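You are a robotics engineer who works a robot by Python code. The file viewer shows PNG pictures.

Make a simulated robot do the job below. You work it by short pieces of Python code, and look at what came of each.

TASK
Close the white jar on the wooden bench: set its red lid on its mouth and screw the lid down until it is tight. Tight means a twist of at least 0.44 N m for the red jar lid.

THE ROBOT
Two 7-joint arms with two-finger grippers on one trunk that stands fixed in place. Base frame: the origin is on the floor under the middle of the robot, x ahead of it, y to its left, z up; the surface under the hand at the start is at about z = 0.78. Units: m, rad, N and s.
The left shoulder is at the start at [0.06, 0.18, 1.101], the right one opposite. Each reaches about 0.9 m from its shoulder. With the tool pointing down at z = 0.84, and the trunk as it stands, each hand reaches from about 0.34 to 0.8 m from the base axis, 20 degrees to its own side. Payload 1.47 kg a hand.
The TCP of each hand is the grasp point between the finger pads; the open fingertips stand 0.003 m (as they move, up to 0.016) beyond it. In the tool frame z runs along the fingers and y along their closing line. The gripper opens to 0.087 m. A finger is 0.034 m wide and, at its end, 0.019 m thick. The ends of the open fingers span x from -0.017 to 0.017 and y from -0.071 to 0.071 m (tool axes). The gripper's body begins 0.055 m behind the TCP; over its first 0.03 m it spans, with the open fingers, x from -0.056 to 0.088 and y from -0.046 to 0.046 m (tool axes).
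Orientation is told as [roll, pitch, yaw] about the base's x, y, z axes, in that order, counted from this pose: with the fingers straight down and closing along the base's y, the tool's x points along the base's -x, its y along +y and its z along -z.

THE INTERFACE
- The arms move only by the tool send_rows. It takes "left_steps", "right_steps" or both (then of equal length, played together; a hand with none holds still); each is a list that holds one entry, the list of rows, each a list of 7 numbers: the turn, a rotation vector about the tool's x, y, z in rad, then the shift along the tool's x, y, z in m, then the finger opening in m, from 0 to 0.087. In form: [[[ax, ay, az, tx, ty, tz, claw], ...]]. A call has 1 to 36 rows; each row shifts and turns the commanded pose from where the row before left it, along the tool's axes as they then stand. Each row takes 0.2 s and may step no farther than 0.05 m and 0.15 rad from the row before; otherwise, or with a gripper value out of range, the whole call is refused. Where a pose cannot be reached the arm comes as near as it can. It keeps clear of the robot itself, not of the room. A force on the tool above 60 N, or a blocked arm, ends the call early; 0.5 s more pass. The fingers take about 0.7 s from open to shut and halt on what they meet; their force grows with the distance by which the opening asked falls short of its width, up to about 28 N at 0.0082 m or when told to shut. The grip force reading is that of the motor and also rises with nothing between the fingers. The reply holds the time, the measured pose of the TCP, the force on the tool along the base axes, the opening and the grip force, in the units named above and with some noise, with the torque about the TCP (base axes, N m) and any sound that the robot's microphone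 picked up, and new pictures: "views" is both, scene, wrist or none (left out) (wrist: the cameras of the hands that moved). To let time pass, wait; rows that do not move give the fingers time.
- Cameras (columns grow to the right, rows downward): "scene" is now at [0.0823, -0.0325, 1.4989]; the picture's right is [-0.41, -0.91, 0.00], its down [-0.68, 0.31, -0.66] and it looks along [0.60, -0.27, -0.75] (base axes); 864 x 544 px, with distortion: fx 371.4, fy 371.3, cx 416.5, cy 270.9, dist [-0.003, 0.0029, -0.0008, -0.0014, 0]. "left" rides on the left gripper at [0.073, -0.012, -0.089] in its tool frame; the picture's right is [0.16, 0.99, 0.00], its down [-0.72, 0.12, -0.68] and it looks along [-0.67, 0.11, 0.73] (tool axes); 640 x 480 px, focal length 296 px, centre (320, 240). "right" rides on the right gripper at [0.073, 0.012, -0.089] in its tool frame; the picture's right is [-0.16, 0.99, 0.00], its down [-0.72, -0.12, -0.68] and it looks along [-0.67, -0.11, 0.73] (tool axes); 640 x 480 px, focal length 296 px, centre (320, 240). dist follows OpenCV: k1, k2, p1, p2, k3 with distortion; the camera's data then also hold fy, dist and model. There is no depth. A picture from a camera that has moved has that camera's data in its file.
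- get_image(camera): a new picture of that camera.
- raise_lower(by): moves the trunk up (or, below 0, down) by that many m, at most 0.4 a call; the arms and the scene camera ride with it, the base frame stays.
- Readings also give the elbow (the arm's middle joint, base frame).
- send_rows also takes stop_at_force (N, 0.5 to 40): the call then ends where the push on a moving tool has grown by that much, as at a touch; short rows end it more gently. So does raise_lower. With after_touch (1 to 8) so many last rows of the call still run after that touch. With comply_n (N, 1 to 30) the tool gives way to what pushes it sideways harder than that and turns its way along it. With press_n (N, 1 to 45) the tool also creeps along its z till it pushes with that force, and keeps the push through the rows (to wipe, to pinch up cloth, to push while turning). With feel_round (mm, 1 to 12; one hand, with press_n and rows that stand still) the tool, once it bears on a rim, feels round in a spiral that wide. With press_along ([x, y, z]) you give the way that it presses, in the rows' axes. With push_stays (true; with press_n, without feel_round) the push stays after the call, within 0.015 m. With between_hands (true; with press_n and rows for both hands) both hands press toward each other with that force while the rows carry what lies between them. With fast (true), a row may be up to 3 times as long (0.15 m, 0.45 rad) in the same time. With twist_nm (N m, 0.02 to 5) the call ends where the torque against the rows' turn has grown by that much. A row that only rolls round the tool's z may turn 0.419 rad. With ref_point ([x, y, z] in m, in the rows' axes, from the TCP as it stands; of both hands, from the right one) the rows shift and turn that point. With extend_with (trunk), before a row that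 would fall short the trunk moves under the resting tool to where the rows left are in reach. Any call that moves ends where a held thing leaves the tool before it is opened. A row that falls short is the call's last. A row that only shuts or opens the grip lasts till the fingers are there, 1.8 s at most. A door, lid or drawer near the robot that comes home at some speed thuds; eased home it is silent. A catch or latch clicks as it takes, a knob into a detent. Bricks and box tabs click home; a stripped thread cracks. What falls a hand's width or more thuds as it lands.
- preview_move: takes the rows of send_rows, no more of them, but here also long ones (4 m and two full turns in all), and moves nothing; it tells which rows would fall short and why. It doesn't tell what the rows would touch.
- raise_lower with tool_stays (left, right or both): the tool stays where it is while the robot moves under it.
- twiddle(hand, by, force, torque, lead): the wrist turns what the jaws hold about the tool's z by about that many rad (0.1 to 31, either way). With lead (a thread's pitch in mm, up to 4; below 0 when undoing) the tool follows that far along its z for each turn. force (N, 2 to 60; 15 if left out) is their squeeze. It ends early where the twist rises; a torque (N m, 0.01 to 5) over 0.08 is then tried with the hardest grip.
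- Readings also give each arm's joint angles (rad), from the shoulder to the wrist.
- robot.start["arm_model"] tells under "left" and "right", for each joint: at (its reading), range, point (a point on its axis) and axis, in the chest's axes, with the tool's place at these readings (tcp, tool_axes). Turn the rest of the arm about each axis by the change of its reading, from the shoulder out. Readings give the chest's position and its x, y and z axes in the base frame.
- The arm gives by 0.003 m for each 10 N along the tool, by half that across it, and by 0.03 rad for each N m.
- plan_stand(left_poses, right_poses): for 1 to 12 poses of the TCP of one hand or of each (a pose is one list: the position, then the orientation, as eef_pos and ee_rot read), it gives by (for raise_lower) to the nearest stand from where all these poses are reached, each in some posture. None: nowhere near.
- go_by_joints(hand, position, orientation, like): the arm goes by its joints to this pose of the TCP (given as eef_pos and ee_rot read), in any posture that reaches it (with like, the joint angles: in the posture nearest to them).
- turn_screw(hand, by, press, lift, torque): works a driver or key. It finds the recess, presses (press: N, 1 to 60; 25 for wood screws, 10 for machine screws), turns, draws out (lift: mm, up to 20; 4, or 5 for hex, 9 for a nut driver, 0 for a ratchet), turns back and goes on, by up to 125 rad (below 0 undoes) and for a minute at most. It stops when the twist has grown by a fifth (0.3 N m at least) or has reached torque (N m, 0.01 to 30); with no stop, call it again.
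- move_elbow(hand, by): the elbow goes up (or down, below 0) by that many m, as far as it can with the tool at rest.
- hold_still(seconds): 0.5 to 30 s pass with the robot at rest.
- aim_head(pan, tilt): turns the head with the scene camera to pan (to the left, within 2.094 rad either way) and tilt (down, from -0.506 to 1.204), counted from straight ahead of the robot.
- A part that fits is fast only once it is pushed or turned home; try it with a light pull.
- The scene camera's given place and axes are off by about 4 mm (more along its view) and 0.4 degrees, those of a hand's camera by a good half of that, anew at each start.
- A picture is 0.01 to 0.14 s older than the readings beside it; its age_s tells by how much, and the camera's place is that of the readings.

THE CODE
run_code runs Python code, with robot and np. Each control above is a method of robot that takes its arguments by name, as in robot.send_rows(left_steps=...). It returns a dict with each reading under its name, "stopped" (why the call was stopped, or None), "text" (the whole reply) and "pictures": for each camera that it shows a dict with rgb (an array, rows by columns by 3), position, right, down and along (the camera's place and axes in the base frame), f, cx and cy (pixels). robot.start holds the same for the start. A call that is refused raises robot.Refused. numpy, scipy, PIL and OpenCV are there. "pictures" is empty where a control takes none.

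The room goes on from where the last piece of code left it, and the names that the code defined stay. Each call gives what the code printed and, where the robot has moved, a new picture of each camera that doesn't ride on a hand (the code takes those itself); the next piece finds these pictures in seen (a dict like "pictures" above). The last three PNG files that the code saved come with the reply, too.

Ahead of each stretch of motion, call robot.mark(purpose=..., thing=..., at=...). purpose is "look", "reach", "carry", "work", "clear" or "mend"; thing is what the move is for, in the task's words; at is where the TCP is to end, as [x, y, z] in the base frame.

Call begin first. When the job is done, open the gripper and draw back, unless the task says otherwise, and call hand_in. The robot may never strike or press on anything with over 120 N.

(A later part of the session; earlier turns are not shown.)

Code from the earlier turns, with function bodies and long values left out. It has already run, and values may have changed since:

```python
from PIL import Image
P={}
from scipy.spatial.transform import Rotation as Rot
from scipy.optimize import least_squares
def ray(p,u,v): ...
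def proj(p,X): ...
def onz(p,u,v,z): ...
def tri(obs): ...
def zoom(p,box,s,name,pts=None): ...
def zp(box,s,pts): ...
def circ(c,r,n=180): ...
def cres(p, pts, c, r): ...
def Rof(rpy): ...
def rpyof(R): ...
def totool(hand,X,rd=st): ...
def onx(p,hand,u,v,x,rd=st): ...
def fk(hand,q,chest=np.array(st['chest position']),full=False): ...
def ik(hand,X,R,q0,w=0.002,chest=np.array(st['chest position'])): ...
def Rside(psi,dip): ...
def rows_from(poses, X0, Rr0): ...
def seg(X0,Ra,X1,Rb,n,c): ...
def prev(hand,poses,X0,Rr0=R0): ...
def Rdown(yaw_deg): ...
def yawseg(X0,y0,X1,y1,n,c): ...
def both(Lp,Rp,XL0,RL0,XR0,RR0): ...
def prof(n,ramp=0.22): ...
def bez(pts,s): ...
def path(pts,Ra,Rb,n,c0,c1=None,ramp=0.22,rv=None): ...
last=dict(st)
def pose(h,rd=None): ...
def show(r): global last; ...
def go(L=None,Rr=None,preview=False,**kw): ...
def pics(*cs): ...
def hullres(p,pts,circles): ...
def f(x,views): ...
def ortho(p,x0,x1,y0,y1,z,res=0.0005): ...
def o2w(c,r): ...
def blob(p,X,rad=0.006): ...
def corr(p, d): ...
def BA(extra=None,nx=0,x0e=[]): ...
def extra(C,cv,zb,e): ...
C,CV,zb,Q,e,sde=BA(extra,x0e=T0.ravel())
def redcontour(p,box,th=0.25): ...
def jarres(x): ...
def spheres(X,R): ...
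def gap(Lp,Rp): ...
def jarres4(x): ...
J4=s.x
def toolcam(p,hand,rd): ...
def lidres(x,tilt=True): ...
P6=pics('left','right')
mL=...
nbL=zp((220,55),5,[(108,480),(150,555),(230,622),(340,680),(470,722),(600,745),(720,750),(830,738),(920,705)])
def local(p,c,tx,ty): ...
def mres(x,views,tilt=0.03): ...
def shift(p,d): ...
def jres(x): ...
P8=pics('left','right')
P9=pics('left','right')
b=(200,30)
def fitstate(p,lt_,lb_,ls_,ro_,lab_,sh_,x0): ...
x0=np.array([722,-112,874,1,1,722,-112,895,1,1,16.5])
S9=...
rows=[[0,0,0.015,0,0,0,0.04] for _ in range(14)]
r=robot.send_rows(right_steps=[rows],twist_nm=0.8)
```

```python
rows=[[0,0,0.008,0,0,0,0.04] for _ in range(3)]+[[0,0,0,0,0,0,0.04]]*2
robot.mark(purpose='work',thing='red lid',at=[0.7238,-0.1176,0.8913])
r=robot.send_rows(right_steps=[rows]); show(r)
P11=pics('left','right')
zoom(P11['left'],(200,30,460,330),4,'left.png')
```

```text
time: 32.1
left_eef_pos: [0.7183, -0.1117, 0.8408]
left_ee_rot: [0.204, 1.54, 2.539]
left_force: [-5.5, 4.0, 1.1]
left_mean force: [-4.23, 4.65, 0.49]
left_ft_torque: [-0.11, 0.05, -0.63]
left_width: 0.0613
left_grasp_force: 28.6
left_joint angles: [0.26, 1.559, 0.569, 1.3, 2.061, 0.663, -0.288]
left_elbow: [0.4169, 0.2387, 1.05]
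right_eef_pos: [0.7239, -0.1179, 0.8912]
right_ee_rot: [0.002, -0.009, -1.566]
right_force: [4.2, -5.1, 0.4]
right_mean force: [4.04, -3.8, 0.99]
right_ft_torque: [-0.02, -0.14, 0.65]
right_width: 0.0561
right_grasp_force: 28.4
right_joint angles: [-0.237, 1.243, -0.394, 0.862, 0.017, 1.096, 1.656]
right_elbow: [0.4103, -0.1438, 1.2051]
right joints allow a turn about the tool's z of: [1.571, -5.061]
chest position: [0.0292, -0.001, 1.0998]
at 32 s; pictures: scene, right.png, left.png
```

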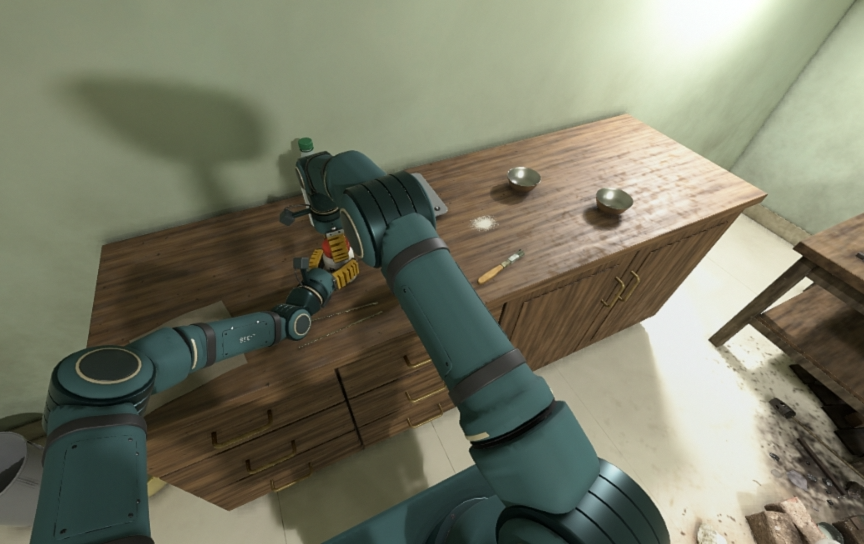

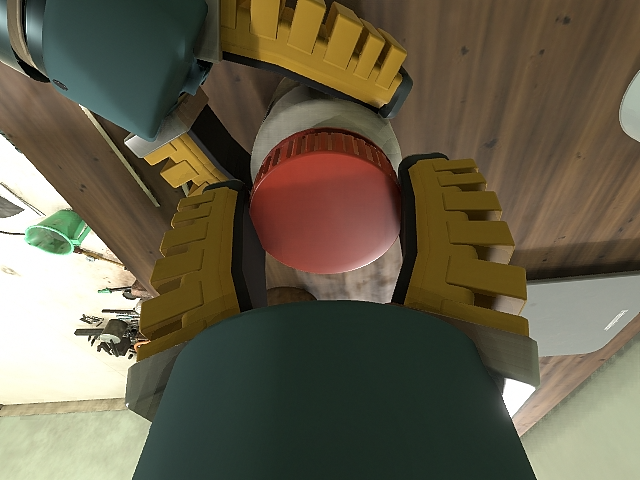

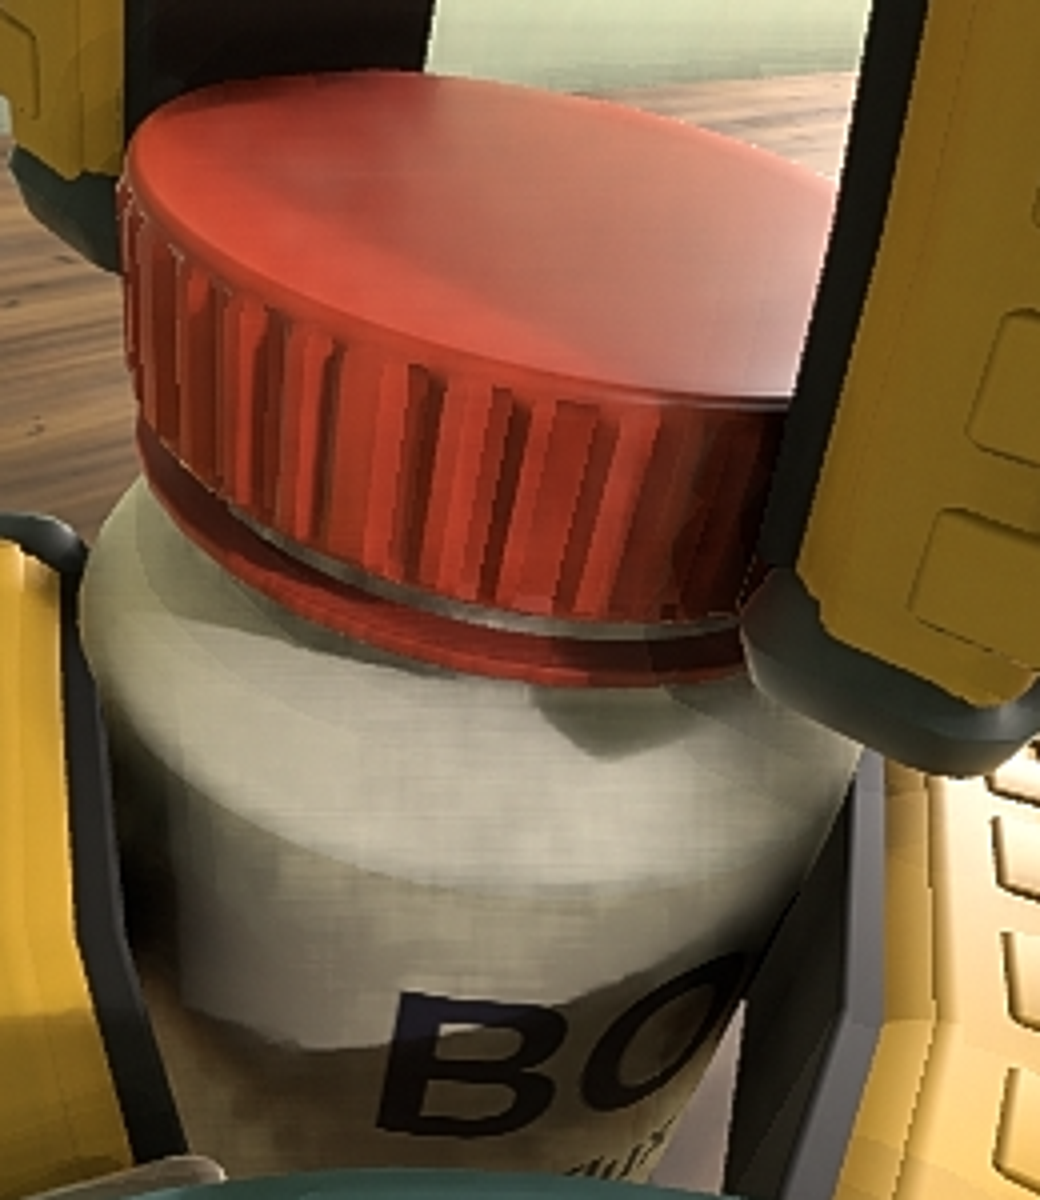

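```python
X,R=pose('right')
E=np.array([0.62,-0.25,1.04])
Rp=[(X,R,0.074)]+path([X,X+[0,0,0.09],X+[-0.02,-0.03,0.14],E],R,Rdown(-60),11,0.074,0.085,ramp=0.4)
go(None,Rp,preview=True)
robot.mark(purpose='clear',thing='red lid',at=E.tolist())
r=go(None,Rp)
P12=pics('left','right')
zoom(P12['left'],(200,30,460,330),4,'left.png')
```

```text
every row is in reach
time: 36.6
left_eef_pos: [0.7212, -0.1121, 0.8419]
left_ee_rot: [0.11, 1.54, 2.463]
left_force: [-1.0, -0.1, 0.6]
left_ft_torque: [0.04, 0.07, 0.0]
left_width: 0.0613
left_grasp_force: 29.4
left_joint angles: [0.255, 1.562, 0.571, 1.297, 2.098, 0.667, -0.319]
left_elbow: [0.4194, 0.2371, 1.045]
right_eef_pos: [0.6165, -0.2433, 1.0397]
right_ee_rot: [0.005, 0.001, -1.073]
right_force: [-1.2, -0.3, 0.3]
right_ft_torque: [0.03, 0.02, -0.02]
right_width: 0.0831
right_grasp_force: 0.9
right_joint angles: [-0.209, 0.651, -0.367, 1.447, -0.145, 1.049, 1.059]
right_elbow: [0.3061, -0.2365, 1.3682]
right joints allow a turn about the tool's z of: [2.618, -4.538]
chest position: [0.0293, -0.0012, 1.0998]
at 37 s; pictures: scene, right.png, left.png
```

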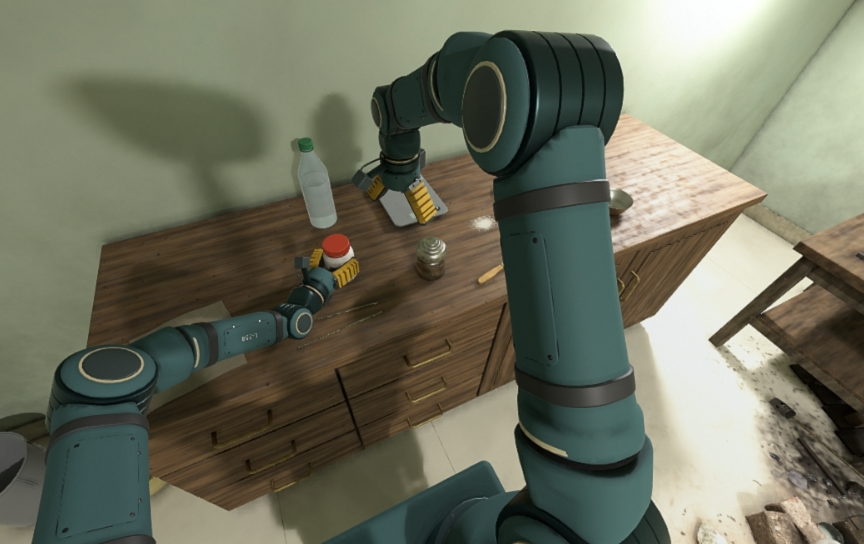

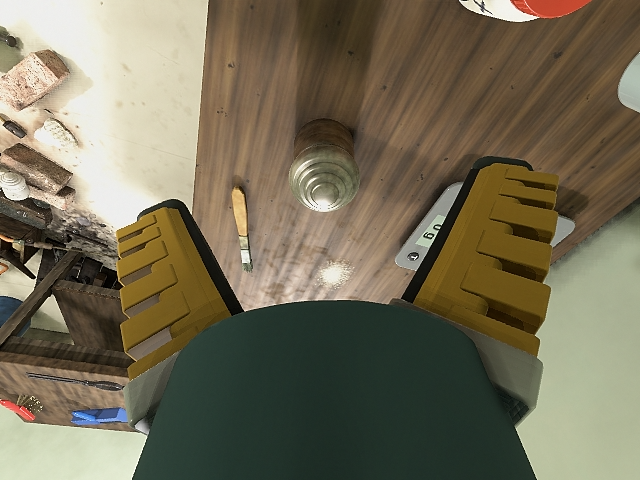

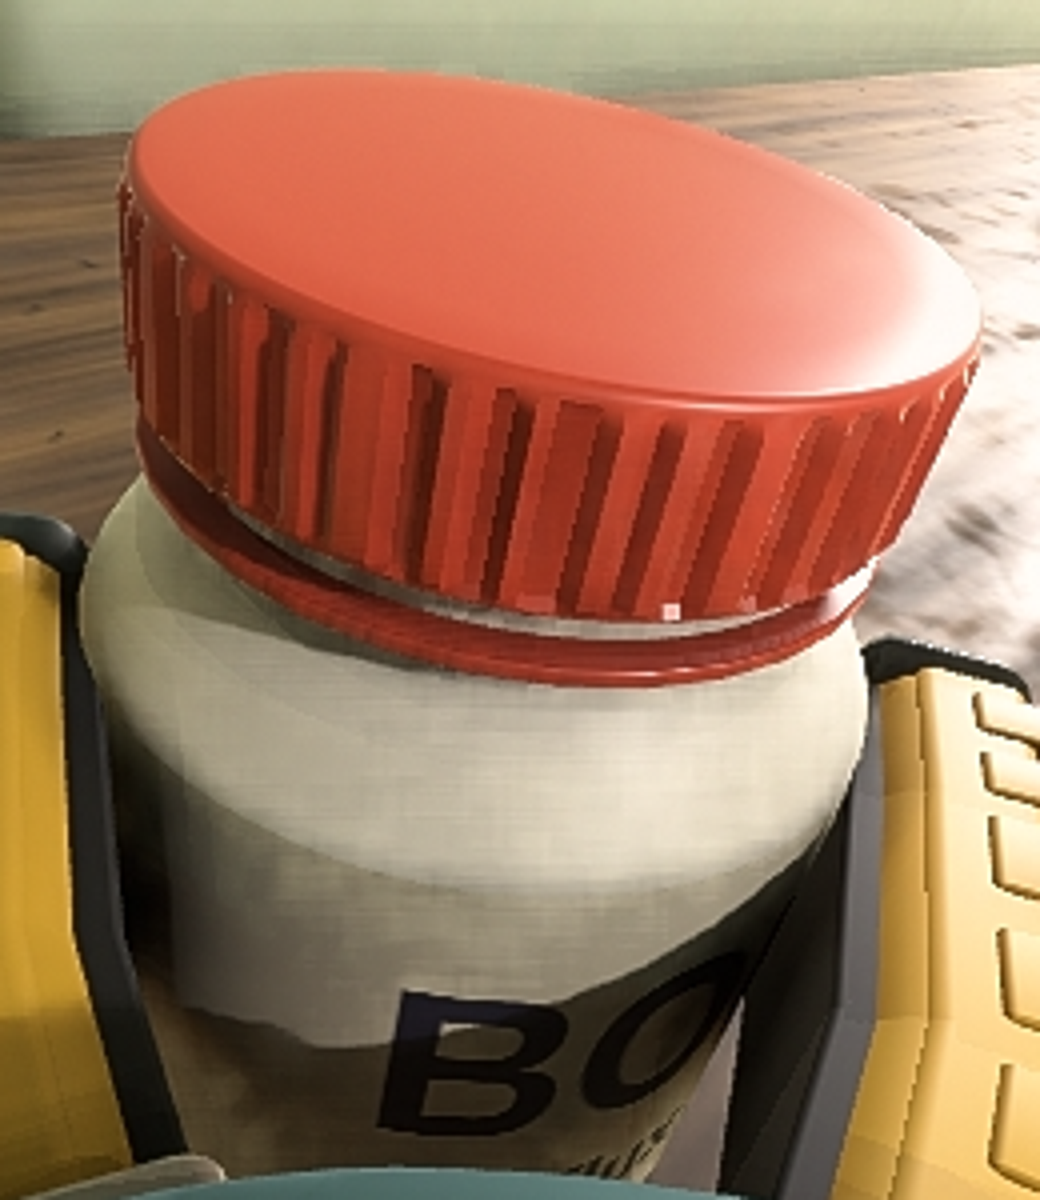

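```python
b=(200,30)
S12=fitstate(corr(P12['left'],C['left']),
 zp(b,4,[(130,160),(165,105),(250,76),(370,69),(500,79),(640,107),(780,156),(900,220),(970,290),(975,340),(920,387),(830,405),(730,405),(620,391),(490,363),(360,320),(240,260),(165,210)]),
 zp(b,4,[(150,430),(200,478),(280,532),(380,574),(480,602),(600,620),(700,620),(780,608),(840,585)]),
 zp(b,4,[(118,210),(123,300),(129,365),(978,370),(935,460),(895,540)]),
 zp(b,4,[(140,465),(180,527),(250,586),(350,638),(470,673),(580,687),(690,685),(770,668),(830,638),(865,600)]),
 zp(b,4,[(115,710),(190,780),(290,835),(400,871),(520,887),(640,881)]),
 zp(b,4,[(81,620),(90,680),(866,730),(845,800),(790,910),(715,1055)]),x0)
XG,RG=pose('left')
dl=np.r_[J4[:2]-S12[:2]*1e-3,0]; print(dl)
G3=XG+dl+[0,0,-0.0003]
Lp=path([XG,XG+[0.004,0,0.007],G3+[-0.004,0,0.007],G3],RG,RG,9,0.05,ramp=0.45)
Lp+=[Lp[-1]]*2
go(Lp,None,preview=True)
```

```text
ring [ 727.8 -116.9  874.1] tilt [-29.  -19.9] lid [ 727.3 -116.1  892.5] tilt [ -2.7 -11.1] top above ring 18.47 14.4 0.7617361821464501
[0.06469061 0.00497999 0.        ]
every row is in reach
at 37 s; pictures: scene
```

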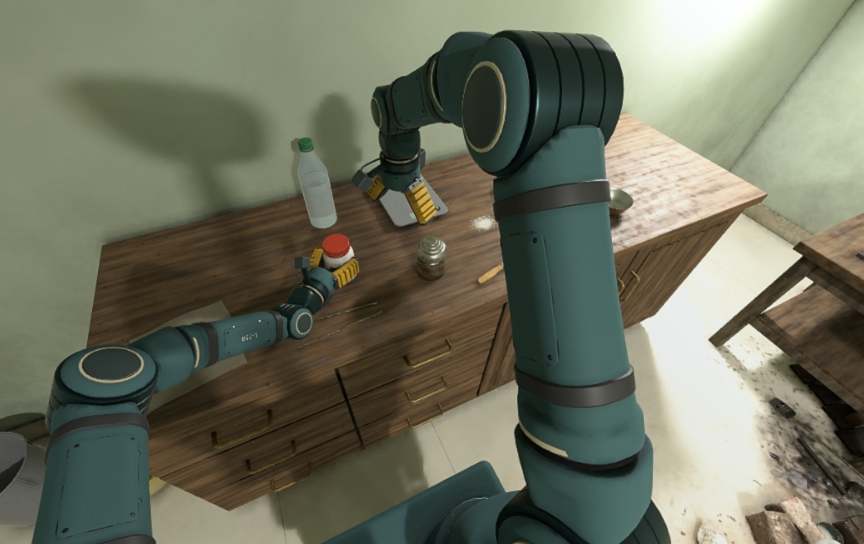

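```python
from scipy.ndimage import map_coordinates, gaussian_filter
from scipy.interpolate import splprep, splev
def snap(p,pts,n=40,w=2.5,mode='red'):
    a=p['rgb'].astype(float)
    if mode=='red': g=(a[...,0]-a[...,1])/(a[...,0]+a[...,1]+10)
    else: g=a[...,2]/(a[...,1]+5)
    g=gaussian_filter(g,0.6)
    tck,_=splprep(pts.T,s=0,k=min(3,len(pts)-1)); u=np.linspace(0,1,n)
    c=np.array(splev(u,tck)).T; t=np.array(splev(u,tck,der=1)).T; t/=np.linalg.norm(t,axis=1)[:,None]; nn=np.c_[-t[:,1],t[:,0]]
    ss=np.arange(-w,w,0.05); out=[]
    for ci,ni,ti in zip(c,nn,t):
        v=sum(map_coordinates(g,[ci[1]+ss*ni[1]+k*ti[1],ci[0]+ss*ni[0]+k*ti[0]],order=3) for k in(-1,0,1))
        i=np.abs(np.gradient(v)).argmax(); out.append(ci+ss[i]*ni)
    return np.array(out)
p12=corr(P12['left'],C['left']); p6=corr(P6['left'],C['left'])
b=(200,30)
ro12=snap(p12,zp(b,4,[(140,465),(180,527),(250,586),(350,638),(470,673),(580,687),(690,685),(770,668),(830,638),(865,600)]))
ri12=snap(p12,zp(b,4,[(270,548),(350,587),(450,617),(560,636),(660,639),(750,628)]),25,1.8)
lb12=snap(p12,zp(b,4,[(280,532),(380,574),(480,602),(600,620),(700,620),(780,608),(840,585),(880,556)]),40,1.8)
lt12=snap(p12,zp(b,4,[(130,140),(165,103),(250,76),(370,69),(500,79),(640,107),(760,148)]),30)
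ro6=snap(p6,zp((220,55),5,[(55,470),(72,545),(150,640),(280,730),(430,785),(600,811),(740,815),(860,795),(960,752),(1015,700)]))
ri6=snap(p6,nbL)
def planefit(x,p,sets):
    q=local(p,x[:3]*1e-3,x[3]*1e-3,x[4]*1e-3)
    return np.concatenate([cres(q,pt,np.array([0,0,dz*1e-3]),r*1e-3) for pt,dz,r in sets])
# ring shape from the open-jar picture, pose tied to the mouth
g=lambda x:planefit(x,p6,[(mL,x[5],27.6),(ri6,0,27.6),(ro6,x[6],x[7])])
s=least_squares(g,[722,-113,874,-5,-5,15,-1,30.4],loss='soft_l1');print('open',np.round(s.x,2),np.std(s.fun)); sh=s.x
g=lambda x:planefit(x,p6,[(ri6,0,27.6),(ro6,sh[6],sh[7])])
s=least_squares(g,[722,-113,874,-5,-5],loss='soft_l1');print('open ring only',np.round(s.x,2),np.std(s.fun))
def g(x,tied):
    Rl=Rot.from_rotvec([x[3]*1e-3,x[4]*1e-3,0]); c=x[:3]+Rl.apply([x[8],x[9],x[5]])
    lt=x[3:5]+(0 if tied else 1)*x[6:8]
    return np.r_[planefit(x,p12,[(ri12,0,27.6),(ro12,sh[6],sh[7])]),planefit(np.r_[c,lt],p12,[(lb12,0,x[10]),(lt12,x[11],x[10]-0.6)]),x[8:10]/0.2,(x[10]-30.3)/0.2,(x[11]-14.5)/0.3,x[6:8]*1e-3]
for tied in (True,False):
    s=least_squares(g,[727,-116,874,-10,-10,4,0.1,0.1,0.01,0.01,30.3,14.5],args=(tied,),loss='soft_l1');print(tied,np.round(s.x,1),np.std(s.fun))
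zoom(P12['left'],(220,35,460,215),5,'a.png',np.vstack([ro12,ri12,lb12,lt12]))
```

```text
open [ 722.25 -112.26  873.9    -5.73  -10.59   14.77   -1.92   30.22] 0.3853147266211783
open ring only [ 722.36 -112.34  873.38    7.54   -1.14] 0.2191244933185129
True [ 728.  -116.9  874.1  -14.6  -10.7    3.5   -0.    -0.     0.     0.
   30.4   14.5] 0.3069905317170098
False [ 7.280e+02 -1.169e+02  8.742e+02 -1.450e+01 -1.560e+01  3.400e+00
 -4.000e-01  6.200e+00 -0.000e+00  0.000e+00  3.040e+01  1.450e+01] 0.3028924904338573
at 37 s; pictures: a.png
```

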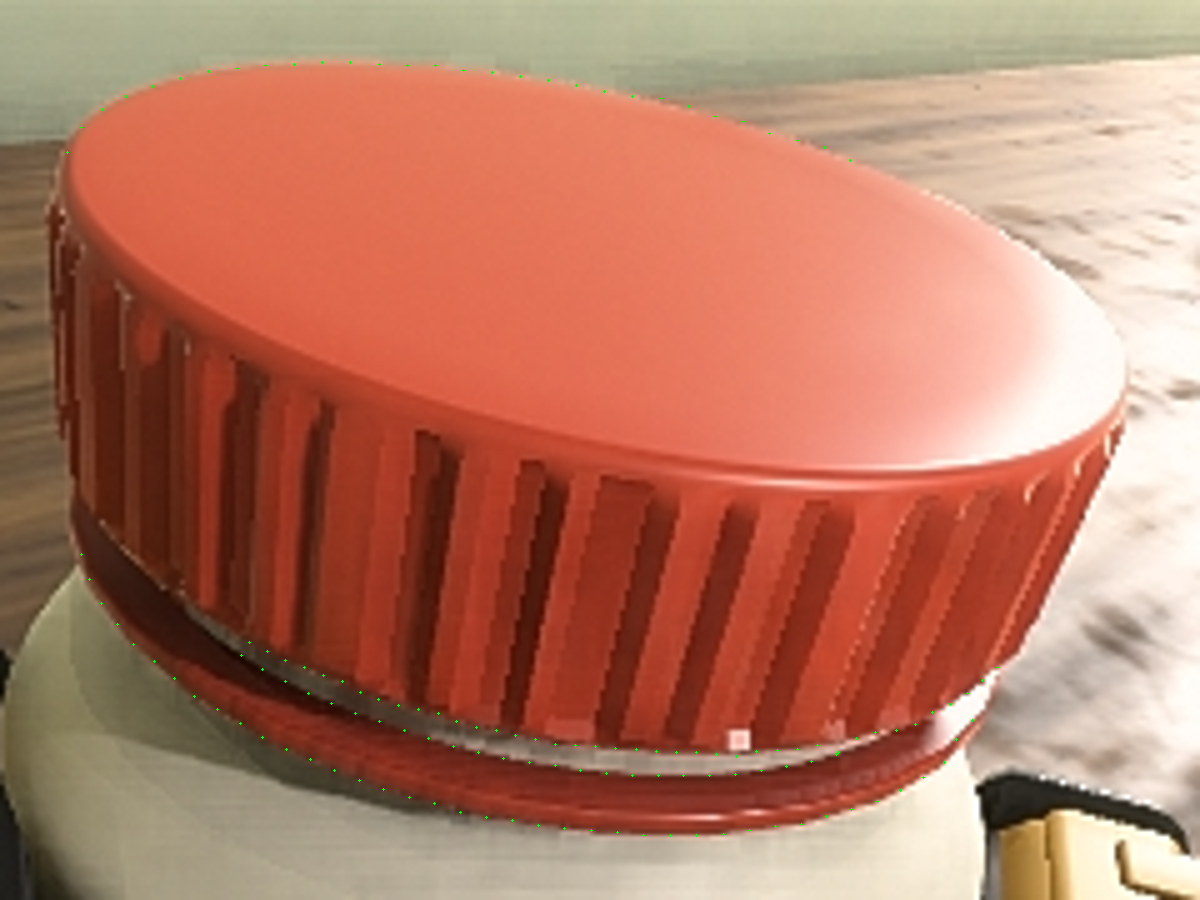

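```python
robot.mark(purpose='carry',thing='white jar',at=G3.tolist())
r=go(Lp,None)
P13=pics('left')
```

```text
time: 38.9
left_eef_pos: [0.7855, -0.1073, 0.8417]
left_ee_rot: [0.114, 1.542, 2.465]
left_force: [-1.0, 0.4, -1.6]
left_mean force: [-0.01, 0.68, -2.34]
left_ft_torque: [0.03, 0.06, -0.01]
left_width: 0.061
left_grasp_force: 28.7
left_joint angles: [0.159, 1.651, 0.545, 0.925, 1.82, 0.585, 0.075]
left_elbow: [0.4184, 0.1943, 1.0306]
right_eef_pos: [0.6179, -0.2433, 1.0392]
right_ee_rot: [0.004, 0.005, -1.075]
right_force: [1.2, 0.0, 0.0]
right_mean force: [-0.12, 0.24, 0.09]
right_ft_torque: [-0.02, -0.01, -0.03]
right_width: 0.0831
right_grasp_force: 0.8
right_joint angles: [-0.209, 0.653, -0.367, 1.443, -0.145, 1.051, 1.063]
right_elbow: [0.3039, -0.2354, 1.3656]
left joints allow a turn about the tool's z of: [3.665, -2.967]
chest position: [0.0295, -0.0011, 1.0998]
at 39 s; pictures: scene, left.png
```

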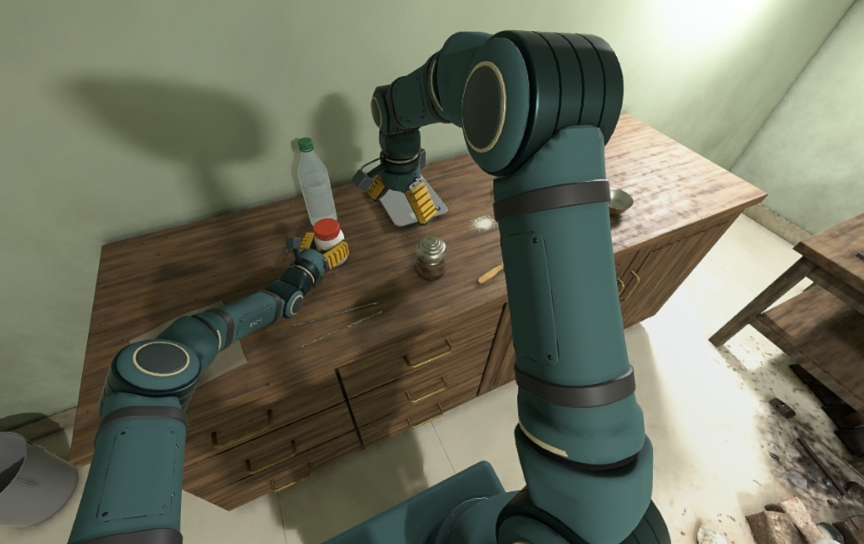

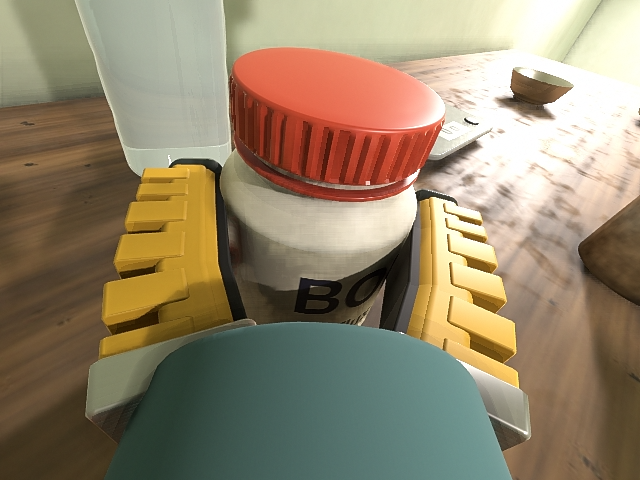

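```python
X,R=pose('left'); X1=X+[0,0,-0.0012]; hh=R[:,2].copy(); hh[2]=0
E=X1-0.19*hh+[0,0,0.10]
Lp=[(X1,R,0.05),(X1,R,0.05),(X1,R,0.087)]+path([X1,X1-0.08*hh+[0,0,0.005],X1-0.13*hh+[0,0,0.04],E],R,R,10,0.087,ramp=0.4)
go(Lp,None,preview=True)
robot.mark(purpose='clear',thing='white jar',at=E.tolist())
r=go(Lp,None)
P14=pics('left','scene')
zoom(P14['left'],(240,60,420,260),5,'left.png')
a=np.hstack([P['scene']['rgb'][120:370,110:560],P14['scene']['rgb'][120:370,110:560]])
Image.fromarray(a).resize((1800,500),Image.BICUBIC).save('scene.png')
```

```text
every row is in reach
time: 42.4
left_eef_pos: [0.6532, 0.0282, 0.9377]
left_ee_rot: [0.154, 1.541, 2.506]
left_force: [0.6, 0.1, -0.1]
left_ft_torque: [0.01, 0.0, 0.01]
left_width: 0.0869
left_grasp_force: 0.1
left_joint angles: [0.546, 1.141, 0.585, 1.843, 2.096, 0.731, -0.333]
left_elbow: [0.3644, 0.3714, 1.1585]
right_eef_pos: [0.6177, -0.2432, 1.0392]
right_ee_rot: [0.004, 0.004, -1.075]
right_force: [0.5, 0.0, -0.6]
right_ft_torque: [0.0, -0.01, -0.02]
right_width: 0.0831
right_grasp_force: 0.6
right_joint angles: [-0.209, 0.654, -0.367, 1.443, -0.145, 1.051, 1.063]
right_elbow: [0.3071, -0.2352, 1.3637]
left joints allow a turn about the tool's z of: [3.84, -4.712]
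chest position: [0.0293, -0.0011, 1.0998]
at 42 s; pictures: scene, left.png, scene.png
```

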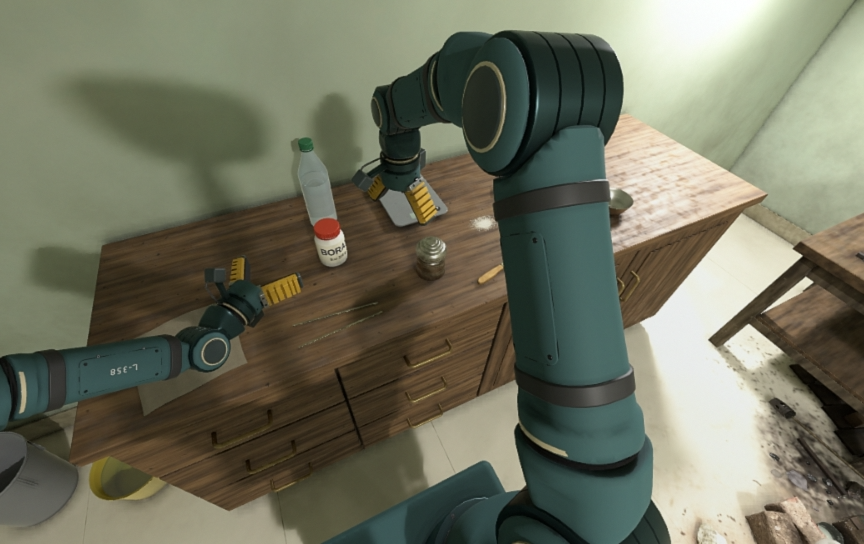

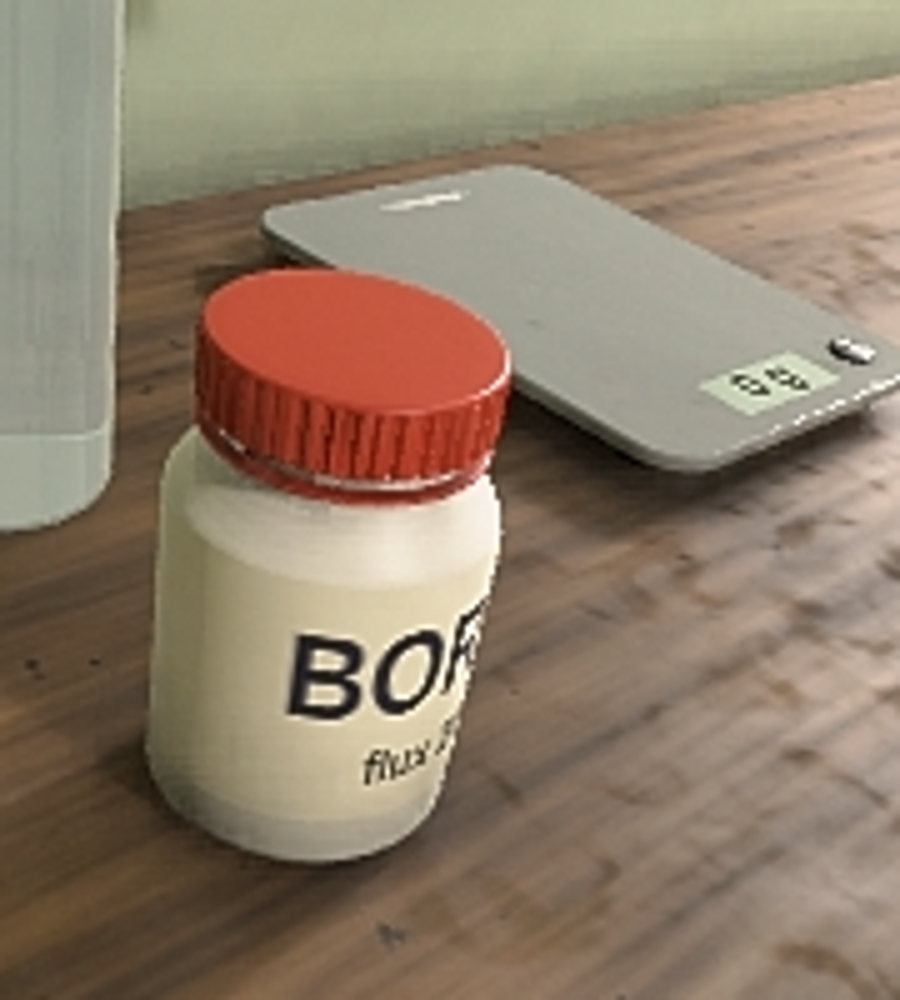

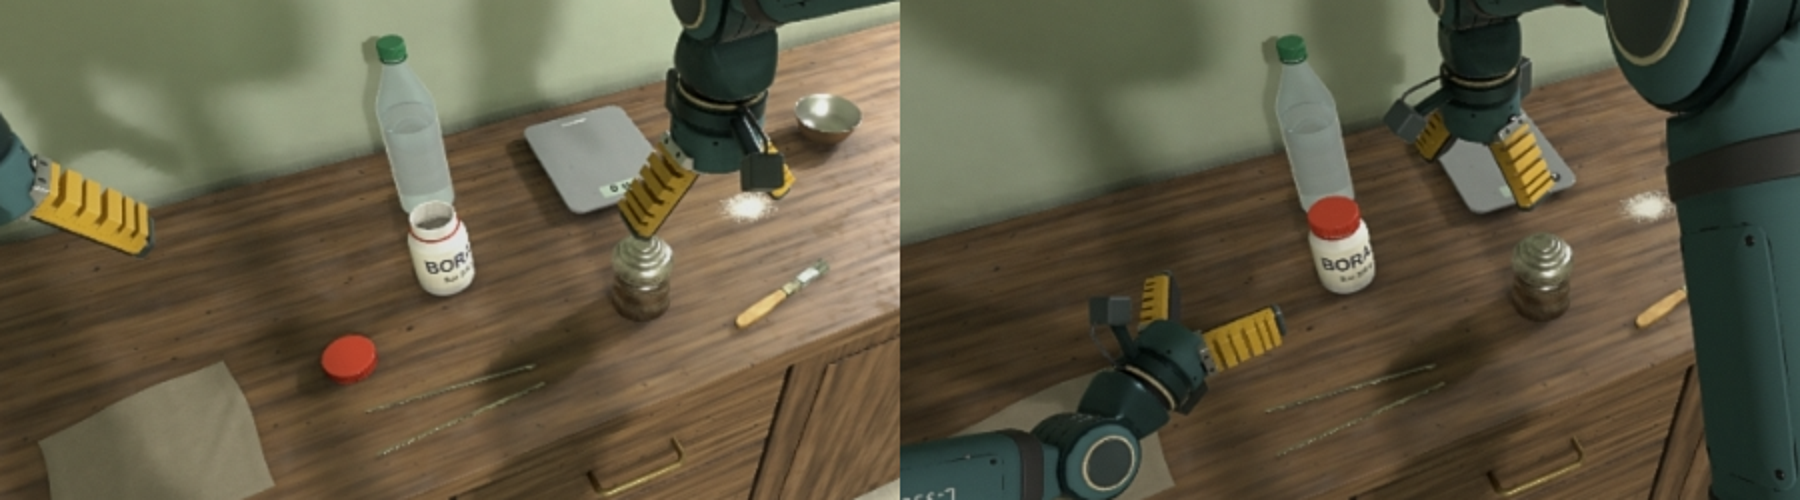

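Request:
hand_in()

```text
Handed in.
```

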